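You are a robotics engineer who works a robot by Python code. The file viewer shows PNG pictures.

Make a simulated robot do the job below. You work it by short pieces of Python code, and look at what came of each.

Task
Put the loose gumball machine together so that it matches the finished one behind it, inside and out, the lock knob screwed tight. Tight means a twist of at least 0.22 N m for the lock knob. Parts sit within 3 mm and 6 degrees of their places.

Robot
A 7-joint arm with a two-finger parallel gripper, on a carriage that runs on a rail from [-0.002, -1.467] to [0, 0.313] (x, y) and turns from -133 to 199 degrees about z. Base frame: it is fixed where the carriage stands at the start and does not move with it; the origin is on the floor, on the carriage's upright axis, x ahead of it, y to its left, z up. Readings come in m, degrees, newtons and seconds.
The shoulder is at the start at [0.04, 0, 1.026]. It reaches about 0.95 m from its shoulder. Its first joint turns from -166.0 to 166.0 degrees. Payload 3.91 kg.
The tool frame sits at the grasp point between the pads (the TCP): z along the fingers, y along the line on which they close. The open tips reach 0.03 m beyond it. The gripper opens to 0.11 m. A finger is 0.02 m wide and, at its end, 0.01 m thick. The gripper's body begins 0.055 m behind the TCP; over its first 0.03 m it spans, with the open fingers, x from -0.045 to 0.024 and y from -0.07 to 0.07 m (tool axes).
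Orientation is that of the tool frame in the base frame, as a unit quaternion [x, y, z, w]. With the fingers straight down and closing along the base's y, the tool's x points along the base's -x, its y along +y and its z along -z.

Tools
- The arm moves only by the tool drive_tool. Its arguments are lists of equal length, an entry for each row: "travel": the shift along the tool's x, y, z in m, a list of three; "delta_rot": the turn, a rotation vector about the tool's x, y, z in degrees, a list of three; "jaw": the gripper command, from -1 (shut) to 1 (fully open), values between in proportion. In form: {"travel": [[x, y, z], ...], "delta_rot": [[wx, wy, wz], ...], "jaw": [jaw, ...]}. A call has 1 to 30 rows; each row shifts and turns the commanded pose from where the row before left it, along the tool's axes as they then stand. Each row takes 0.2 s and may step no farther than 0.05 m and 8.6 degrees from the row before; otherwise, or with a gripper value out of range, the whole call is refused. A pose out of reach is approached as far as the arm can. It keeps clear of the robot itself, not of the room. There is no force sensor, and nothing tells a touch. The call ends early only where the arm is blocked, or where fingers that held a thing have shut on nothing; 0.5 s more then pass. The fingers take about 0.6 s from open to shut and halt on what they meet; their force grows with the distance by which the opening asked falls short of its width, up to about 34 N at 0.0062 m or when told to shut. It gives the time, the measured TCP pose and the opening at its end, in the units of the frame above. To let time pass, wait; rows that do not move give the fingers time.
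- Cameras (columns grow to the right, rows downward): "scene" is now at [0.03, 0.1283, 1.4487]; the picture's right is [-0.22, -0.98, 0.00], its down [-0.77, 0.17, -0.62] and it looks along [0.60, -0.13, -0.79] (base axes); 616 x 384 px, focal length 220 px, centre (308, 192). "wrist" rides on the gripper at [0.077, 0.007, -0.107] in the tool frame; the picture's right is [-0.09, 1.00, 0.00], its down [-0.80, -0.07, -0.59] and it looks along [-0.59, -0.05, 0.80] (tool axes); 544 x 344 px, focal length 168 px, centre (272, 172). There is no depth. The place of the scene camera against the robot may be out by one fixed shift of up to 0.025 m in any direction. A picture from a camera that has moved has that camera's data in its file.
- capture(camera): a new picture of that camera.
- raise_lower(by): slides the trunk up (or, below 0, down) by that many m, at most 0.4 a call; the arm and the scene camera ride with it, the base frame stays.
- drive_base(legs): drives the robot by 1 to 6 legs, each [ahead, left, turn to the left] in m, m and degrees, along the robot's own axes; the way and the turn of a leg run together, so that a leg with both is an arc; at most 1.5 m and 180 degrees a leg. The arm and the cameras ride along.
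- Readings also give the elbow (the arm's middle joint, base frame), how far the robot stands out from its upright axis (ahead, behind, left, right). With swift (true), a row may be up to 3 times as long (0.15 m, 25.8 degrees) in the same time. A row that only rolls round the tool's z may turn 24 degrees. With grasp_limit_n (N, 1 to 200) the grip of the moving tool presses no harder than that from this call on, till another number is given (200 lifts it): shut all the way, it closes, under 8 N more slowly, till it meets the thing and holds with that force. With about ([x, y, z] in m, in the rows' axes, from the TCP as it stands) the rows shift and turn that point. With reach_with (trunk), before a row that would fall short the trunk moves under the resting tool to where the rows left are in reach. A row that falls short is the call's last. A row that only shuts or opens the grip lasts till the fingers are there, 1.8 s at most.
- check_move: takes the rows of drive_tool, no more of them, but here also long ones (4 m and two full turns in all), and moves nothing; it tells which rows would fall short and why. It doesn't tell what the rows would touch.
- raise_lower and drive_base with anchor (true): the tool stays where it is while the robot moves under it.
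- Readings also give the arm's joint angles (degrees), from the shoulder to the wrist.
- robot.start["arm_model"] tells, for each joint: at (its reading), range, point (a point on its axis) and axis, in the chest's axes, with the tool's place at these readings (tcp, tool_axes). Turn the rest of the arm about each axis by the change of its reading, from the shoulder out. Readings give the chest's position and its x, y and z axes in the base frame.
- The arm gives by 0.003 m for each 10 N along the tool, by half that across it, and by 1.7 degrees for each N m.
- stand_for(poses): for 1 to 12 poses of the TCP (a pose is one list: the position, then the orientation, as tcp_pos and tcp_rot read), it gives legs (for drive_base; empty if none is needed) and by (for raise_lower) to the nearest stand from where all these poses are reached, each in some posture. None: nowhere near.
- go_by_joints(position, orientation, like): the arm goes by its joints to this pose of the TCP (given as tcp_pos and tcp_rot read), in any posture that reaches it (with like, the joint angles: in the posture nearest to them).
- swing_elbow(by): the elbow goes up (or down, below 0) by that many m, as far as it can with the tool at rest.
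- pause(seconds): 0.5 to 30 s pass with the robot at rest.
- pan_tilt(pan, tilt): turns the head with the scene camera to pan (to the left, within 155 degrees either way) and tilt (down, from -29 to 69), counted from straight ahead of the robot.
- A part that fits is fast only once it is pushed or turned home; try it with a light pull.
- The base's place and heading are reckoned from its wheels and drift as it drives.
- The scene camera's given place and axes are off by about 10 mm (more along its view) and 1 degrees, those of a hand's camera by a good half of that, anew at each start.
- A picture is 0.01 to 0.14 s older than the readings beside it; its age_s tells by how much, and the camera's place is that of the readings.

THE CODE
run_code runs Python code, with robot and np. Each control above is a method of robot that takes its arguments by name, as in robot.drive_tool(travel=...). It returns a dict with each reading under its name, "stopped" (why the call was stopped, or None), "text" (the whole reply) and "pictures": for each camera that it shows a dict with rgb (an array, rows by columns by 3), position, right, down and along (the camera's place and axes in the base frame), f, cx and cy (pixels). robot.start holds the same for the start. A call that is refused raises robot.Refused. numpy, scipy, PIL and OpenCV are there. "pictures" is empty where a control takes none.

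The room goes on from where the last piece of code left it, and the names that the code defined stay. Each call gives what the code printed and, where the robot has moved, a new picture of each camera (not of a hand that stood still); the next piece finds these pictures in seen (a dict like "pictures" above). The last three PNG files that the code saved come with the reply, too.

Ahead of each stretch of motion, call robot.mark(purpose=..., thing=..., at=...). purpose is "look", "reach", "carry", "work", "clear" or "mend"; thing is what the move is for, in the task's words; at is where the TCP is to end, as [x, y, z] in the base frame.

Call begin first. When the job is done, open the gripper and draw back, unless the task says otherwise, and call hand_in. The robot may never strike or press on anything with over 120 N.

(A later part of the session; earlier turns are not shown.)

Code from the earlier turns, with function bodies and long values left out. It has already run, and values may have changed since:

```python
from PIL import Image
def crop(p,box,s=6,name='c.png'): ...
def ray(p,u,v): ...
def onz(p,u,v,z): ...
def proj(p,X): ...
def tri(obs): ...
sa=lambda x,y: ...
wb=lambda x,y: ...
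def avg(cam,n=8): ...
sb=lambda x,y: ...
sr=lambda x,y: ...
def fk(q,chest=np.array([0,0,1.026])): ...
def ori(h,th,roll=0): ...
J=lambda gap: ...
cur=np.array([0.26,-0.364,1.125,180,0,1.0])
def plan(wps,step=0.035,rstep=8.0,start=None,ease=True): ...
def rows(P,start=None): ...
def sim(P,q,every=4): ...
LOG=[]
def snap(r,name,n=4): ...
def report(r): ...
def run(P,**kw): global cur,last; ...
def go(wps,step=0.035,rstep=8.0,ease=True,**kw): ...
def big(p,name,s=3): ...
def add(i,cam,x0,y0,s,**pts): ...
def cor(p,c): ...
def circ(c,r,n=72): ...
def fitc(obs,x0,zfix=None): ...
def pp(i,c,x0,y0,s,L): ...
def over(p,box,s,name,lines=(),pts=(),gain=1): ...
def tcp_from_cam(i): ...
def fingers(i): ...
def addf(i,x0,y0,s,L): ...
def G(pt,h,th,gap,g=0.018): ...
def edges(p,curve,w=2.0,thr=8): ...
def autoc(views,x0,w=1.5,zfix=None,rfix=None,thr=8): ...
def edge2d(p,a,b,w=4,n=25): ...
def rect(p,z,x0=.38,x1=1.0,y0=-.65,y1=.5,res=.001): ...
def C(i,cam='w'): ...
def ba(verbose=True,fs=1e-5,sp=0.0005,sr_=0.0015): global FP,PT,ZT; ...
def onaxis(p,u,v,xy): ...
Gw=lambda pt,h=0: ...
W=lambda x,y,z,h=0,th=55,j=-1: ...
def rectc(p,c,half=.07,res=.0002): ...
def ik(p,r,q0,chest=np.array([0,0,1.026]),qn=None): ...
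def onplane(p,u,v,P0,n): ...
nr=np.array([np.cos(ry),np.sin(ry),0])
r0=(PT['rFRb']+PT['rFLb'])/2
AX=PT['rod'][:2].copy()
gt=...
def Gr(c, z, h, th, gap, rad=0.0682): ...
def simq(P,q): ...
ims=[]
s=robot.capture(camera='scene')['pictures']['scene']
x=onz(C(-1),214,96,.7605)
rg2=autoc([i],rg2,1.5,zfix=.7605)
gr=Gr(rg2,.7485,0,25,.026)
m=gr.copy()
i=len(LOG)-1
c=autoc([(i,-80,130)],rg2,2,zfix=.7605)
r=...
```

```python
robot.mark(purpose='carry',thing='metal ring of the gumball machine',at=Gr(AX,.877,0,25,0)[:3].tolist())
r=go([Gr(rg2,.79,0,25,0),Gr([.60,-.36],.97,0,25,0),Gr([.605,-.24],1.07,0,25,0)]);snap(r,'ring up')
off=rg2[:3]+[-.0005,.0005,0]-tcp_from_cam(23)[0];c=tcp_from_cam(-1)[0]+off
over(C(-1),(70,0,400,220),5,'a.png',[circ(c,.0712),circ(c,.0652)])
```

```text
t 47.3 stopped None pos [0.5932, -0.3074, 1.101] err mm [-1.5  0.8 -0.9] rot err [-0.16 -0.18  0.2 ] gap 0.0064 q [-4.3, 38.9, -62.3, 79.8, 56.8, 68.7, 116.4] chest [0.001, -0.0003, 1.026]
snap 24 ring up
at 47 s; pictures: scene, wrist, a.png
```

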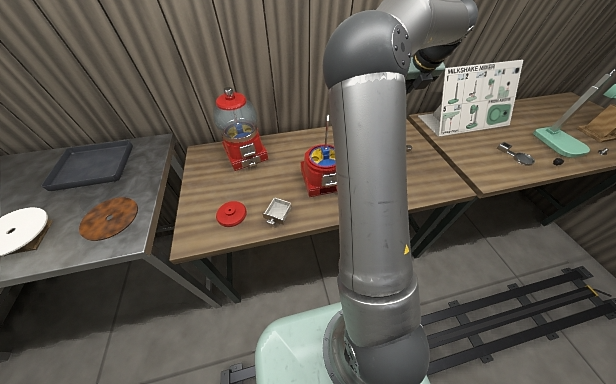

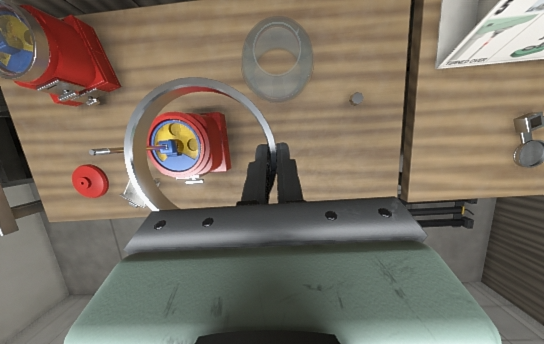

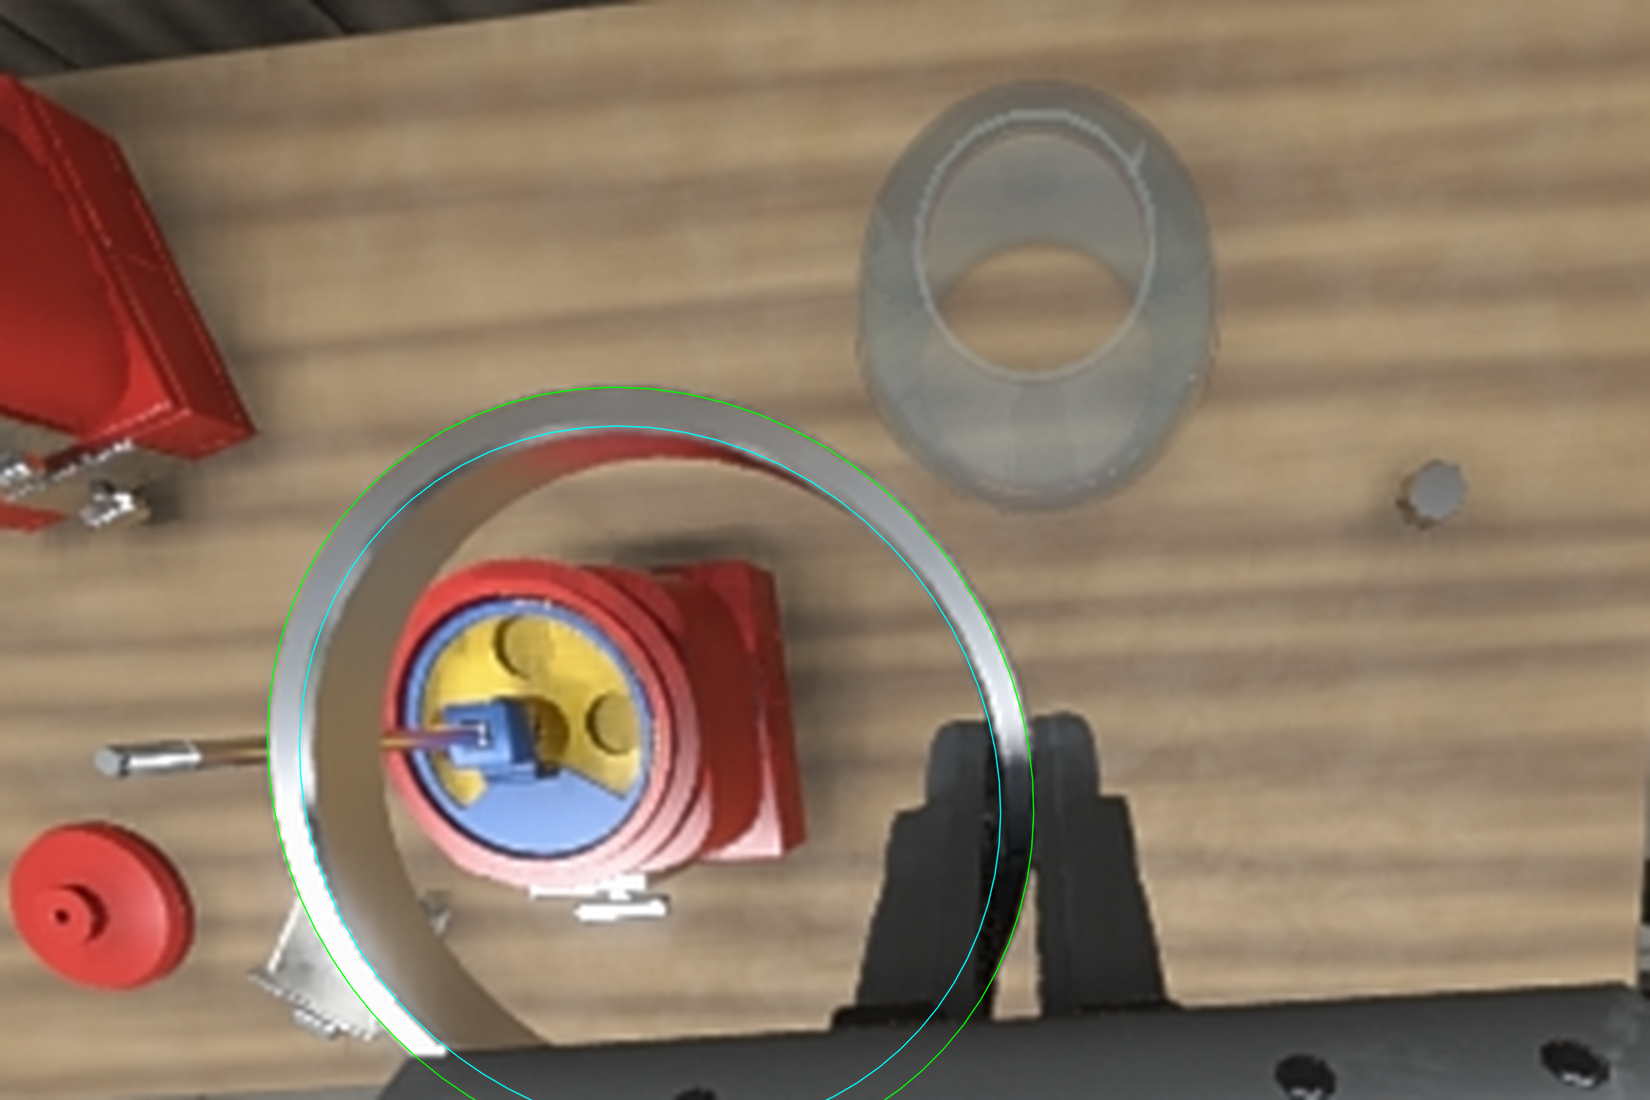

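```python
add(24,'w',70,0,5,rod=(107,761),lid=(62,916),knob=(1438,488),bFRb=(806,840),rFRb=(257,433))
tx,ty=AX[0]-off[0]+.001,AX[1]-off[1]-.0008
r=go([W(tx-.001,ty-.015,1.10,0,25),W(tx,ty,1.06,0,25),W(tx,ty,.921,0,25)],step=.03);snap(r,'ring above rim');print(tcp_from_cam(-1)[0])
c=tcp_from_cam(-1)[0]+off
over(C(-1),(100,50,320,220),7,'a.png',[circ(c,.0712),circ(c-[0,0,.0215],.0652),circ([*AX,.874],.0575),circ([*AX,.8675],.074)])
crop(C(-1),(100,50,320,220),7,'b.png')
```

```text
t 50.1 stopped None pos [0.6072, -0.1603, 0.9207] err mm [-2.2 -2.5 -0.3] rot err [-0.16 -0.18  0.2 ] gap 0.0064 q [-21.0, 42.9, -54.1, 104.8, 71.8, 42.7, 108.2] chest [0.0005, -0.0001, 1.0252]
snap 25 ring above rim
[ 0.6068 -0.1593  0.92  ]
at 50 s; pictures: scene, wrist, a.png, b.png
```

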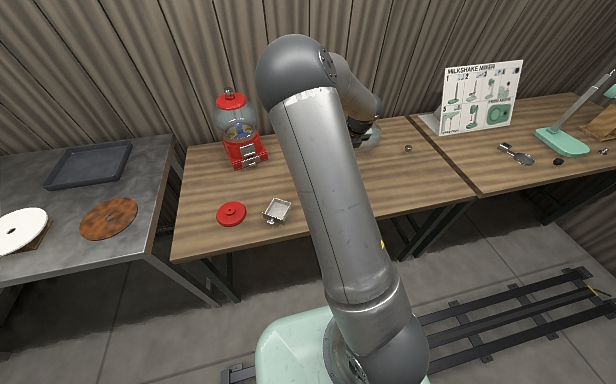

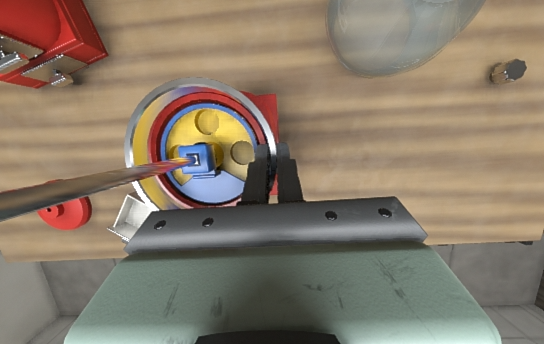

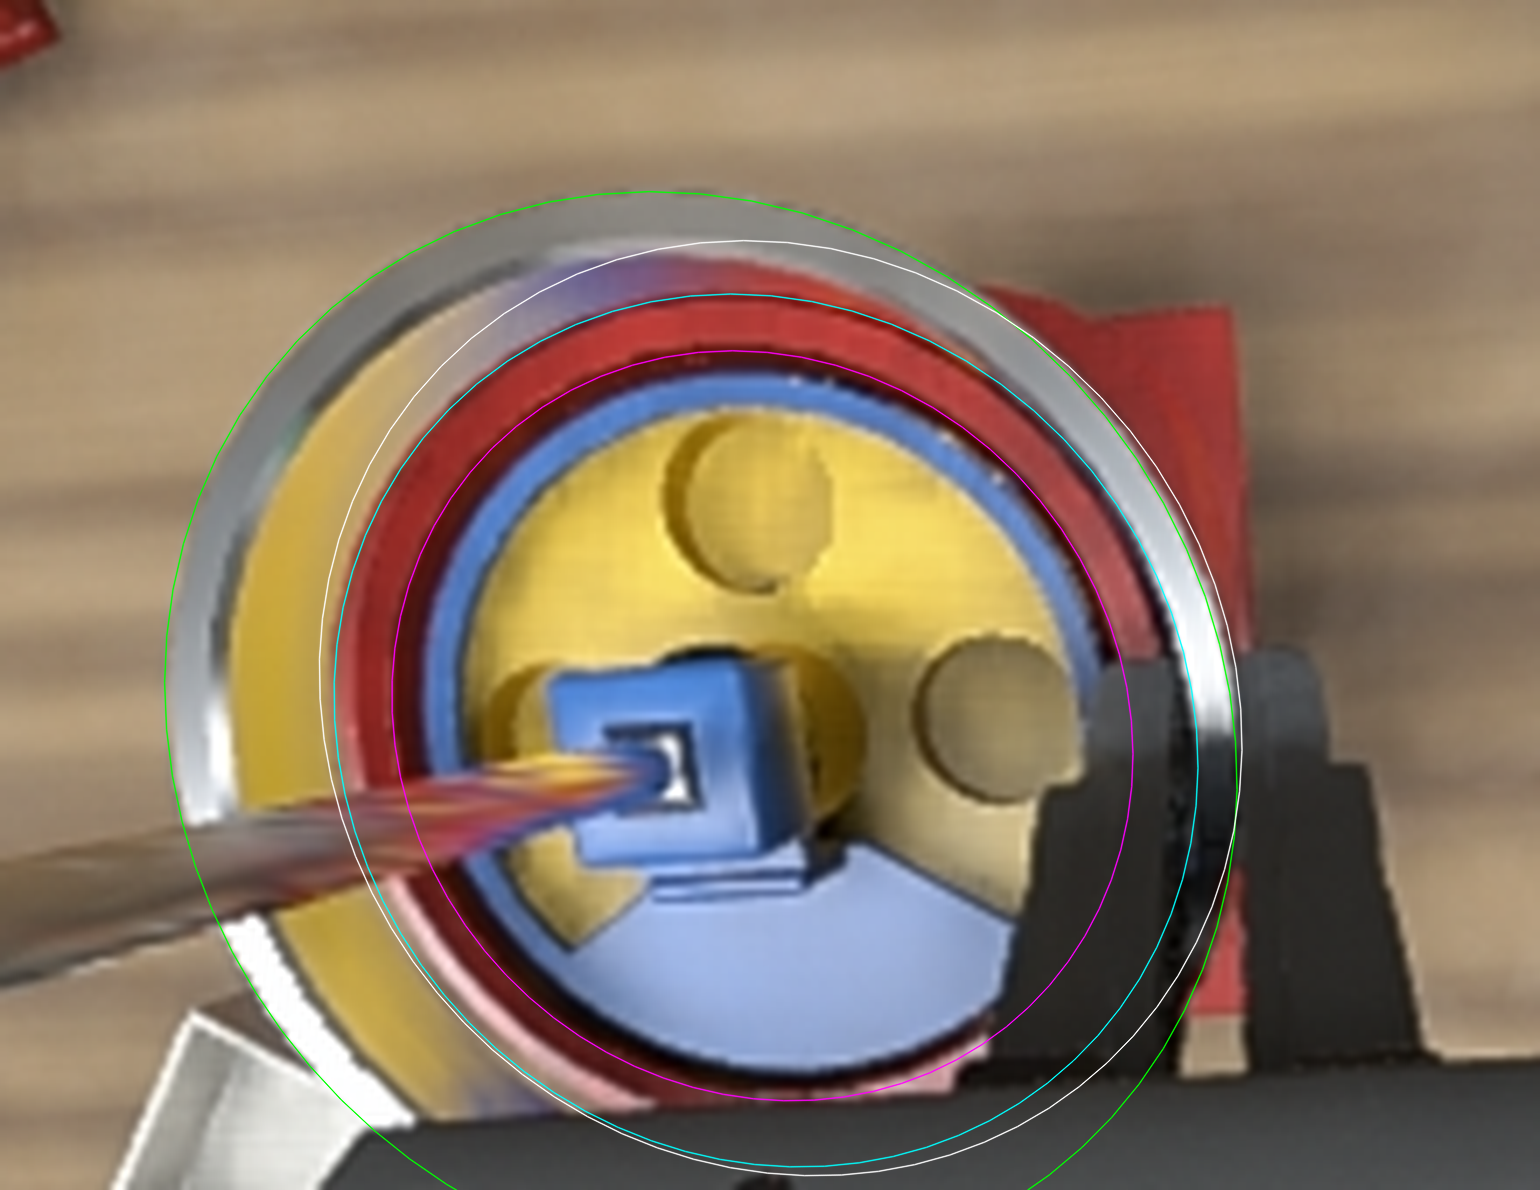

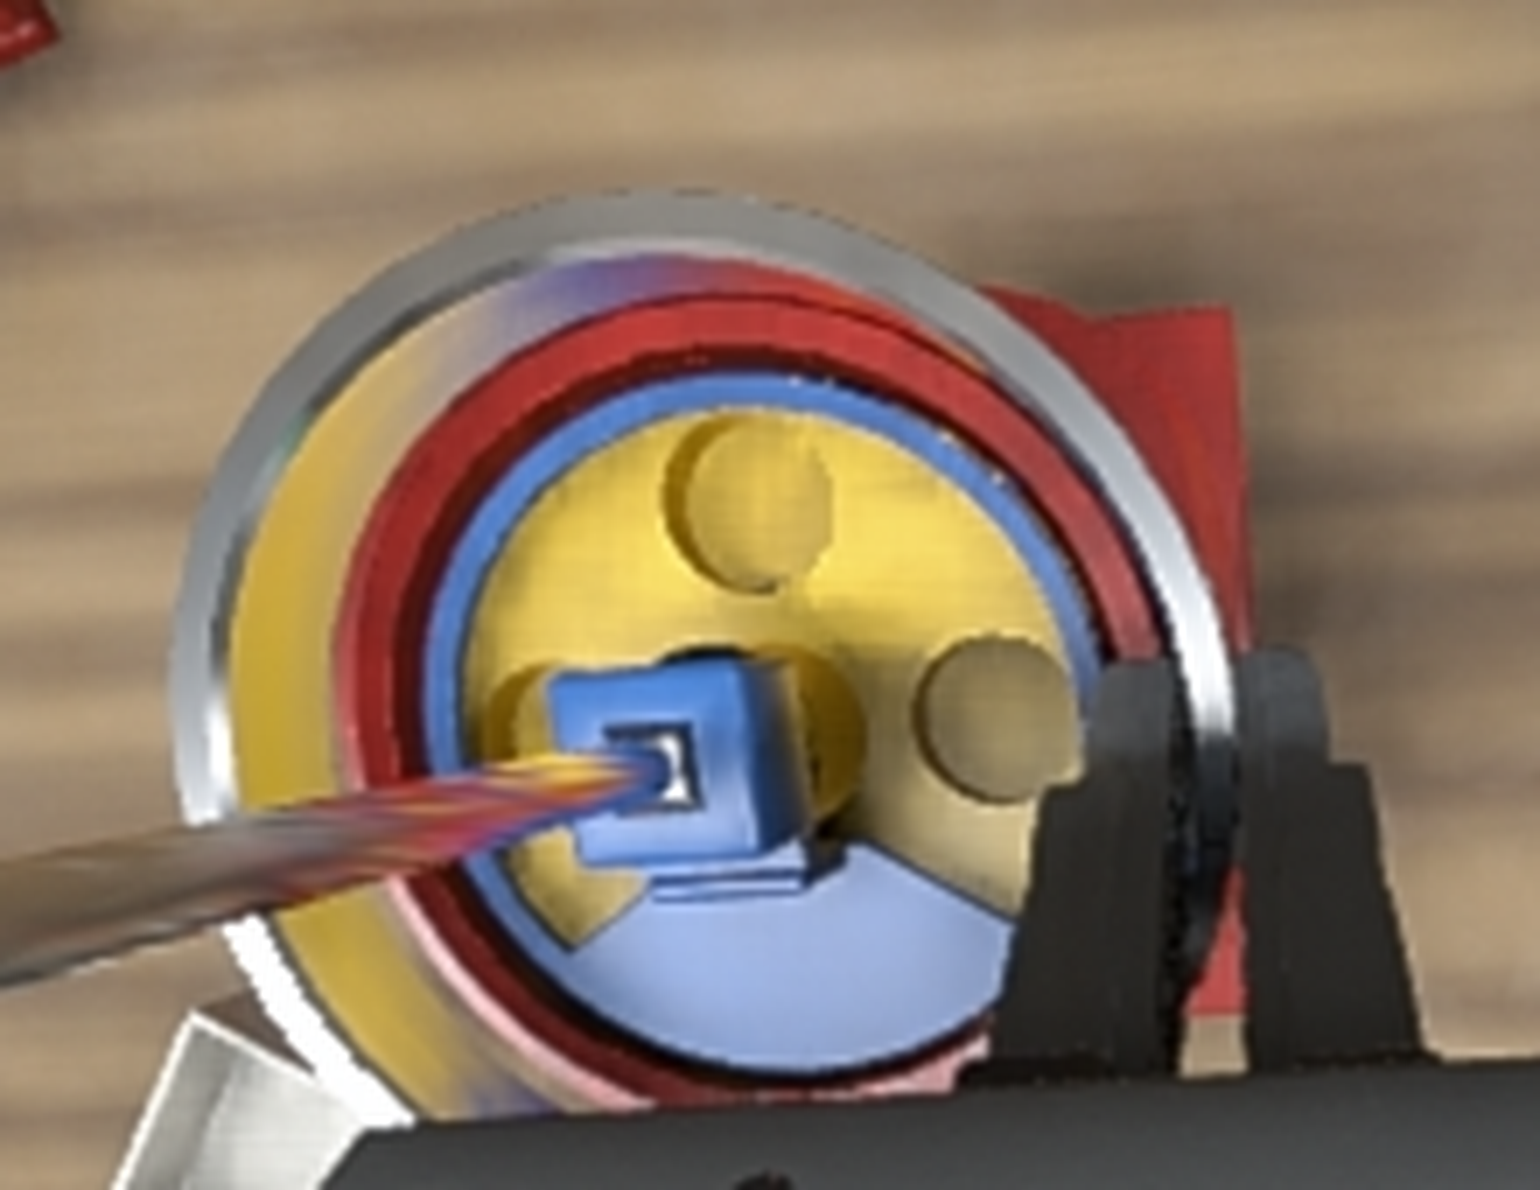

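```python
i=25;p=tcp_from_cam(i)[0]
ra=autoc([(i,0,100),(i,112,135),(i,-75,-10)],[*c,.0712],1.5,zfix=c[2]-.0005)
rb=autoc([(i,-70,95),(i,115,160)],[*AX,.874,.0575],1.5,zfix=.874)
hubc=onz(C(i),100+651/7,50+768/7,.9068);print(hubc)
e=(rb[:2]+hubc[:2])/2-ra[:2];print('corr',e)
assert np.linalg.norm(e)<.005
x,y=cur[0]+e[0],cur[1]+e[1]
r=go([W(x,y,.919,0,25),W(x,y,.9075,0,25)],step=.003);snap(r,'ring seated');print(tcp_from_cam(-1)[0])
c=tcp_from_cam(-1)[0]+off
over(C(-1),(100,50,320,220),7,'a.png',[circ(c,.0712)])
```

```text
circle [ 0.6175 -0.0918  0.9001  0.0715] n 60 med mm 0.17
circle [ 0.6203 -0.0891  0.874   0.0573] n 69 med mm 0.12
[ 0.6206 -0.0891  0.9068]
corr [0.003  0.0027]
t 51.7 stopped None pos [0.6123, -0.1553, 0.9078] err mm [-0.1 -0.2  0.3] rot err [-0.07 -0.07  0.34] gap 0.0064 q [-20.4, 44.2, -52.6, 104.5, 73.3, 41.8, 107.4] chest [0.0005, -0.0002, 1.0252]
snap 26 ring seated
[ 0.6109 -0.1549  0.9072]
at 52 s; pictures: scene, wrist, a.png
```

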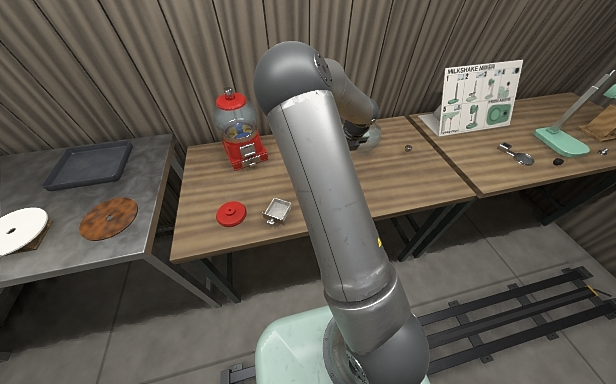

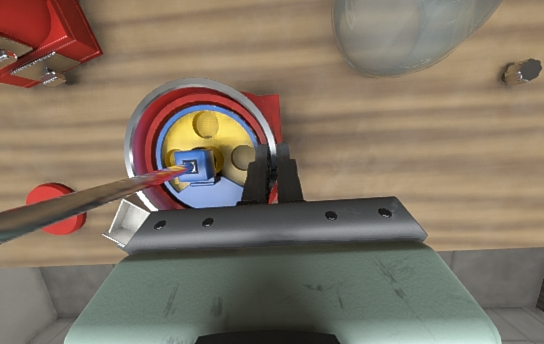

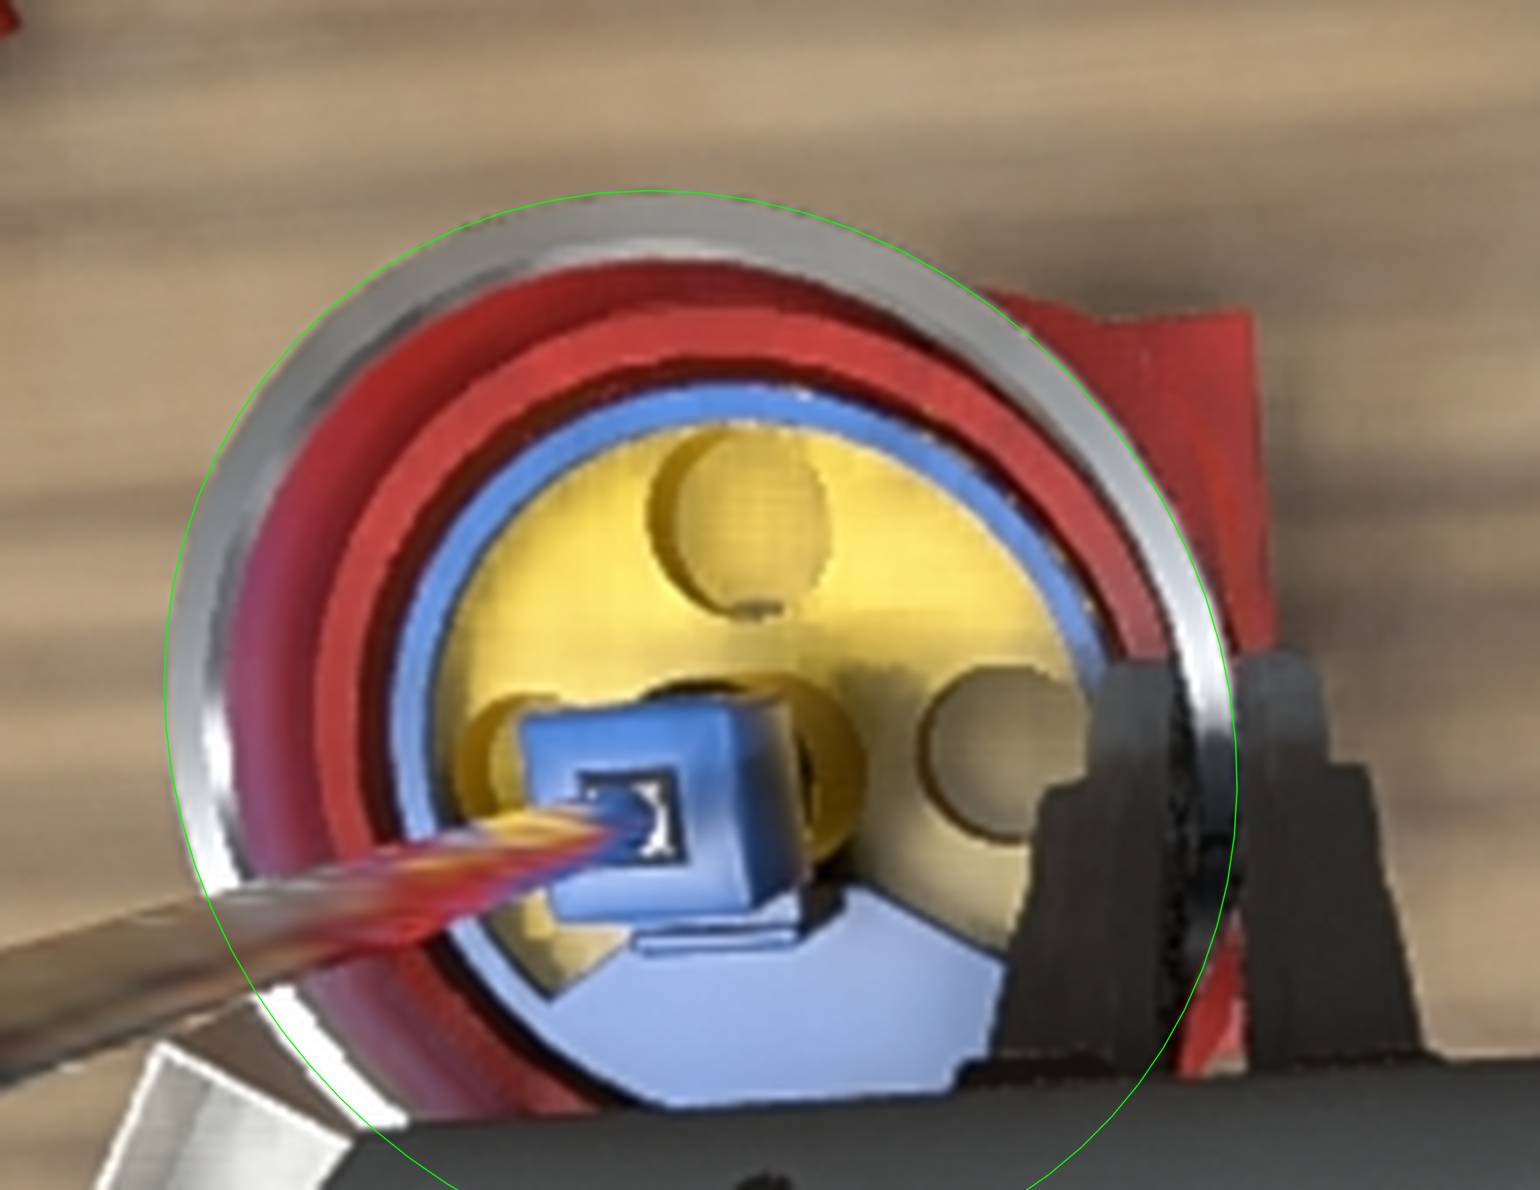

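```python
ba(False);AX=PT['rod'][:2].copy();print(PT['rod'],PT['lid'],PT['knob'])
rc=r0+0.0775*nr;print(rc)
over(C(8),(40,0,200,130),9,'a.png',[circ([*rc[:2],.888],.0712),circ([*rc[:2],.8667],.0712)],pts=[[*rc[:2],.9068]])
G0=gt[:2]
prof=[(.8684,.047),(.856,.047),(.85,.056),(.84,.066),(.82,.077),(.795,.081),(.77,.077),(.75,.066),(.739,.064)]
def sil(p,c,prof):
    return [circ([*c,z],r) for z,r in prof]
over(C(17),(125,15,240,125),11,'b.png',sil(C(17),G0,prof[:2]+prof[-1:]),gain=2.5)
over(C(9),(350,5,495,140),9,'c.png',sil(C(9),G0,prof[:2]+prof[-1:]),gain=2)
```

```text
{'w': array([-0.0002, -0.001 , -0.0019, -0.0016, -0.0048, -0.0002]), 's': array([0.0093, 0.0062, 0.028 , 0.0112, 0.0148, 0.0138])} [0.0012 0.0003] ZT 0.7386984635354077 0.0020820714198780304 f -4.294278315165571e-08 1.000008335764804e-05 sd [0.0002 0.0004 0.0008 0.0014 0.001  0.0016] cost 45.315340944584854
[ 0.6194 -0.0891  1.0403] [0.5325 0.2813 0.77  ] [ 0.704  -0.5232  0.7637]
[0.8487 0.2098 0.7428]
at 52 s; pictures: a.png, b.png, c.png
```

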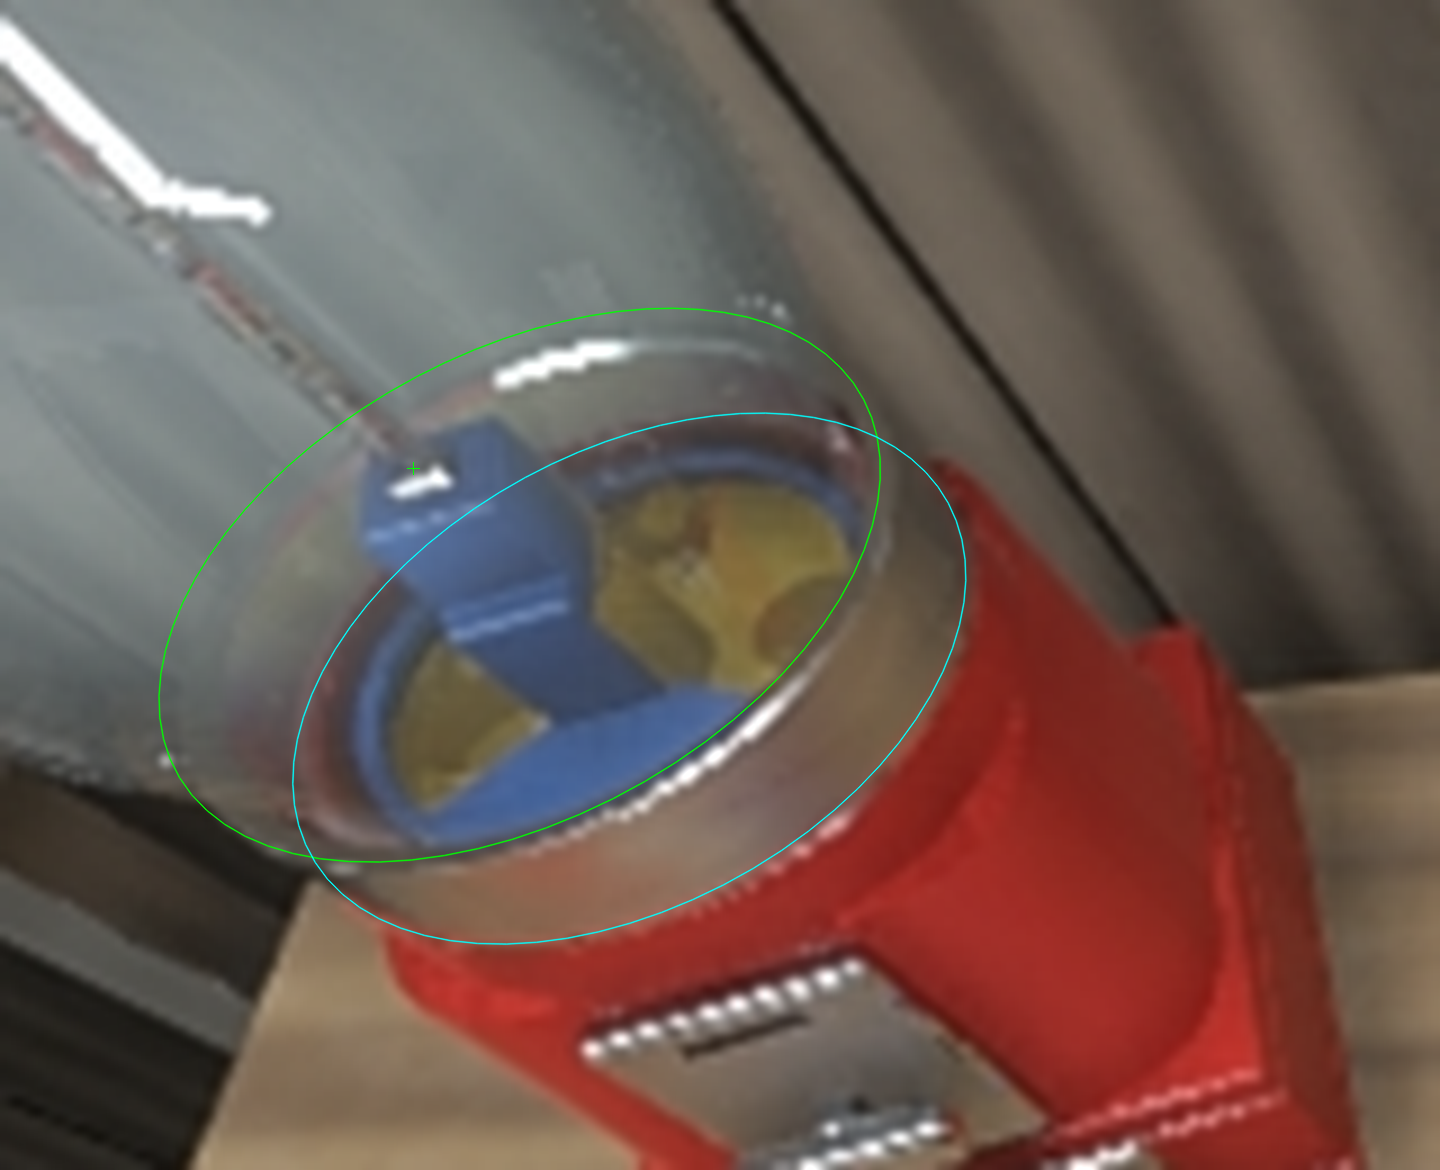

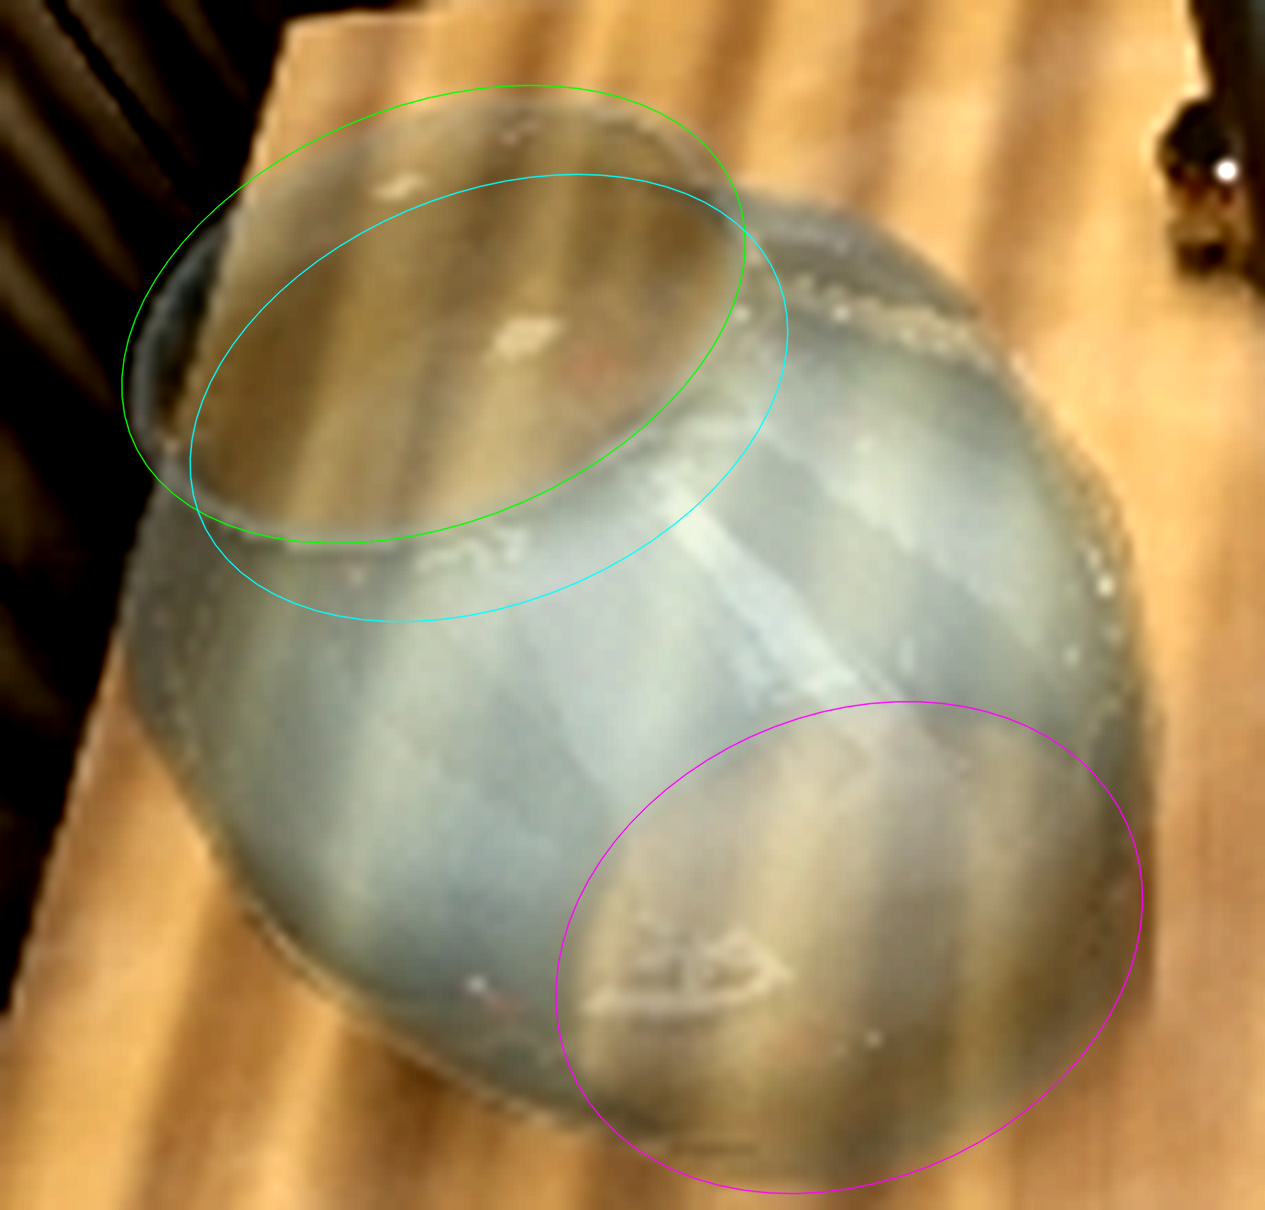

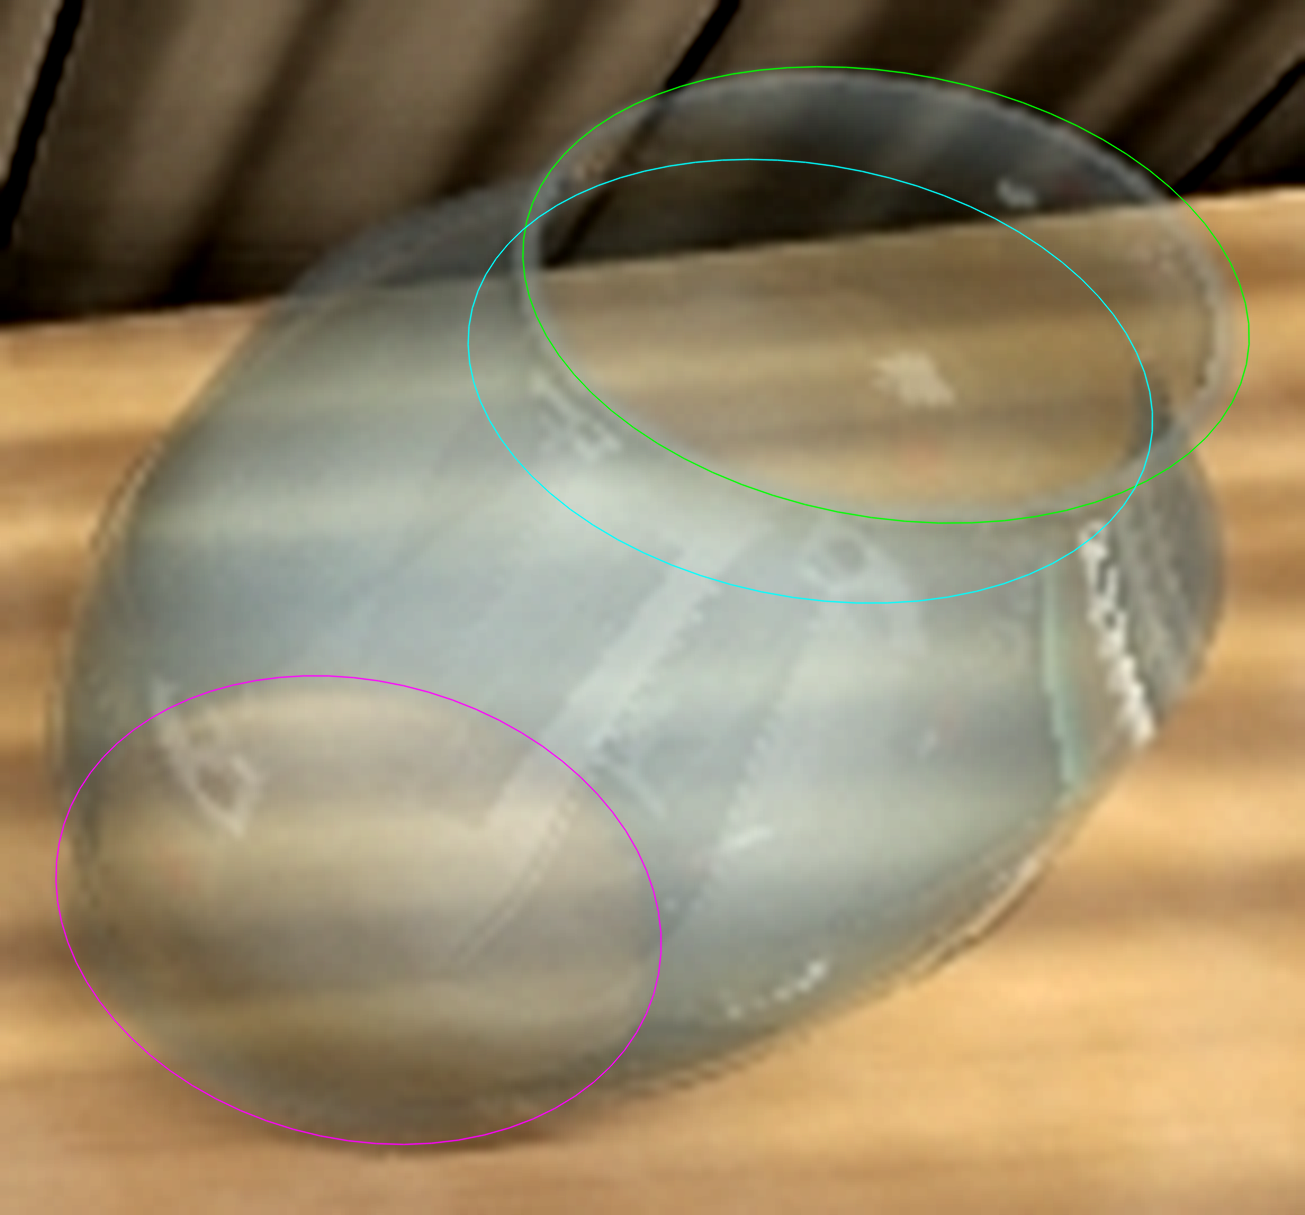

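```python
ob=pp(14,'w',175,20,8,[(165,710),(330,564),(437,650),(280,792)])+pp(5,'w',290,70,6,[(148,255),(255,168),(387,272),(280,362)])+pp(1,'w',0,0,3,[(1385,285),(1480,192),(1563,265),(1462,362)])+pp(24,'w',70,0,5,[(914,250),(1040,109),(1157,240),(1030,382)])+pp(9,'w',350,5,9,[(518,262),(820,71),(1238,335),(950,526)])+pp(17,'w',125,15,11,[(128,385),(330,550),(745,255),(530,95)])
gt=fitc(ob,gt)
zs=np.array([.865,.86,.855,.85,.845,.84,.83,.82,.81,.80,.79,.78,.77,.76,.755,.75,.745,.74])
print(zs)
allr=[]
for i,c_,u,v in pp(17,'w',125,15,11,[(730,187),(800,200),(880,235),(1000,340),(1125,510),(1160,730),(1155,950),(150,510),(125,640),(270,940),(550,1122),(800,1185)])+pp(9,'w',350,5,9,[(525,178),(450,195),(340,250),(230,370),(110,500),(45,730),(1195,470),(1225,570),(1130,775),(980,945),(680,1090),(400,1143)]):
    rr=np.array([np.linalg.norm(onz(C(i),u,v,z)[:2]-gt[:2]) for z in zs]);allr.append(rr)
    print(i,(rr*1000).round().astype(int))
print((np.min(allr,0)*1000).round(1))
over(C(26),(325,0,510,90),9,'a.png',gain=2.5)
```

```text
circle [ 0.7864 -0.3223  0.8675  0.0471] rms mm 0.55
[0.865 0.86  0.855 0.85  0.845 0.84  0.83  0.82  0.81  0.8   0.79  0.78
 0.77  0.76  0.755 0.75  0.745 0.74 ]
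17 [ 47  49  53  58  64  71  86 102 119 136 154 172 190 209 218 227 236 246]
17 [ 56  56  58  61  66  71  84  98 114 130 147 164 181 199 208 217 225 234]
17 [ 66  65  65  66  68  71  80  92 105 119 135 150 166 183 191 199 208 216]
17 [ 86  83  80  78  77  76  77  82  89  98 109 121 134 147 154 161 168 175]
17 [117 112 108 104 100  97  91  88  86  87  89  94 100 108 113 117 122 127]
17 [143 138 134 129 125 120 112 104  96  90  85  81  79  78  78  79  80  82]
17 [168 163 159 154 150 145 137 128 119 111 103  95  88  81  77  74  71  69]
17 [ 50  51  54  58  63  69  83  99 115 132 149 167 185 202 211 220 229 239]
17 [ 68  66  66  66  68  71  80  91 104 118 132 148 164 180 188 196 204 213]
17 [111 107 102  99  95  92  87  84  83  85  89  94 102 111 115 120 126 131]
17 [148 143 138 133 129 124 115 107  99  91  85  80  75  73  72  72  72  72]
17 [170 166 161 157 152 147 138 129 120 112 103  94  86  78  74  70  66  62]
9 [ 49  51  55  60  66  72  87 103 119 137 154 172 190 208 217 227 236 245]
9 [ 58  58  60  63  68  73  85  99 115 131 147 164 182 199 208 216 225 234]
9 [ 70  69  68  69  71  73  81  91 103 117 131 146 161 177 185 193 201 209]
9 [ 89  85  82  79  77  76  76  79  85  93 102 113 125 138 144 151 158 164]
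9 [114 109 105 101  98  94  89  86  85  86  89  94 100 108 112 117 122 127]
9 [144 139 134 130 125 121 113 105  98  91  86  81  78  77  77  77  77  78]
9 [ 50  51  54  59  64  70  85 100 117 134 151 169 187 205 214 223 232 241]
9 [ 63  62  63  65  68  72  83  96 110 125 141 157 173 190 198 207 215 224]
9 [ 88  84  81  79  78  77  78  82  88  97 107 119 131 144 151 157 164 171]
9 [114 109 105 101  98  95  89  86  85  86  89  94 100 108 113 117 122 127]
9 [144 139 134 130 126 121 113 105  98  91  86  81  78  76  76  76  77  78]
9 [166 161 157 152 148 144 135 126 118 110 101  93  86  78  75  71  68  65]
[47.2 49.2 52.9 57.9 63.3 69.3 75.9 78.9 83.  84.7 84.8 79.5 75.3 72.6
 71.9 69.8 66.1 62.5]
at 52 s; pictures: a.png
```

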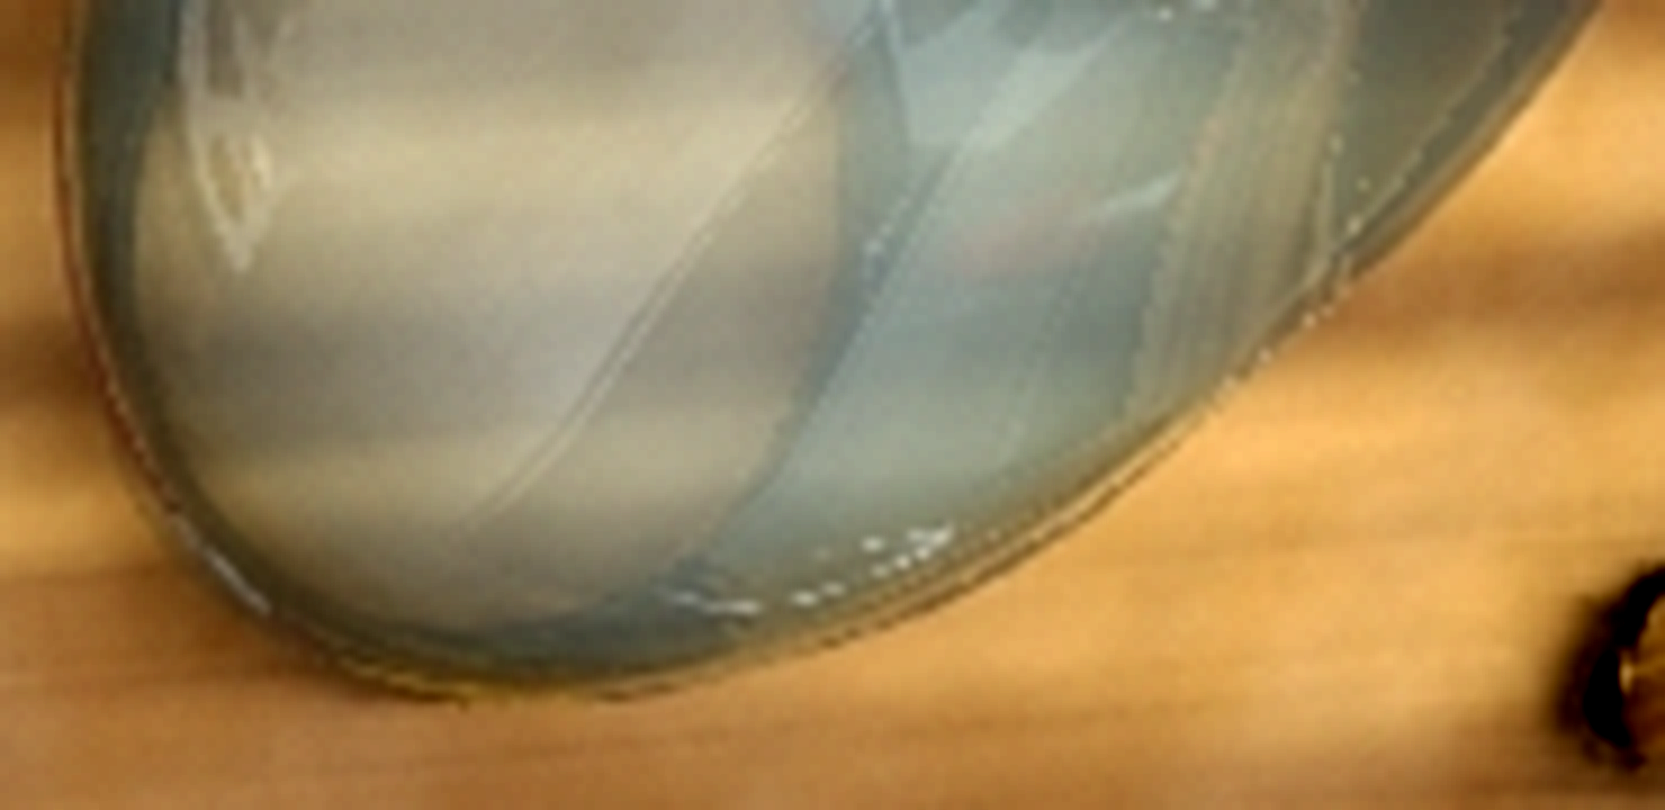

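```python
def Gc(c,z,h,th,gap,fw=.002):
    hh=np.radians(h);f=np.array([np.cos(hh),np.sin(hh),0])
    return np.r_[np.array([c[0],c[1],z])-fw*f-ori(h,th).apply([-.01,0,.0303]),h,th,J(gap)]
gg=Gc(gt,.8572,0,35,.11);print(gg)
x,y=cur[:2]
robot.mark(purpose='work',thing='metal ring of the gumball machine',at=[x,y,.905])
r=run(np.array([W(x-.0005,y-.0005,.905,0,25)]));print(r['tcp_pos'])
robot.mark(purpose='clear',thing='metal ring of the gumball machine',at=[x,y-.003,.945])
a=W(x-.0005,y-.0005,.9065,0,25,J(.022))
r=run(np.vstack([a,a,plan([W(x,y-.003,.945,0,25,J(.024))],step=.02,start=a)]));snap(r,'ring released')
robot.mark(purpose='reach',thing='globe of the gumball machine',at=gg[:3].tolist())
pre=gg.copy();pre[:3]+=[-.012,.004,.04]
r=go([W(.68,-.25,.955,0,31,J(.08)),pre]);snap(r,'globe pre')
over(C(-2),(100,50,320,220),6,'b.png',[circ([*AX,.887],.0712)])
over(C(-1),(170,50,380,220),7,'a.png',[circ(gt[:3],.047)])
```

```text
[ 0.7753 -0.3223  0.8878  0.     35.      1.    ]
t 52.2 stopped None pos [0.6111, -0.1555, 0.9047] err mm [-0.8  0.1 -0.3] rot err [ 0.06 -0.29  0.25] gap 0.0064 q [-20.0, 44.2, -52.2, 104.6, 73.9, 41.6, 106.8] chest [0.0004, -0.0003, 1.0253]
[0.6111, -0.1555, 0.9047]
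t 53.5 stopped None pos [0.6133, -0.1573, 0.9432] err mm [ 0.9  0.8 -1.8] rot err [-0.02  0.18  0.11] gap 0.0222 q [-21.9, 41.8, -55.8, 102.6, 67.7, 45.0, 112.6] chest [0.0005, -0.0001, 1.0252]
snap 27 ring released
t 55.6 stopped None pos [0.7621, -0.3189, 0.9274] err mm [-1.2 -0.6 -0.4] rot err [-0.18  0.09  0.18] gap 0.1074 q [7.9, 64.4, -47.3, 56.5, 75.2, 53.4, 117.7] chest [0.0004, -0.0001, 1.0254]
snap 28 globe pre
at 56 s; pictures: scene, wrist, b.png, a.png
```

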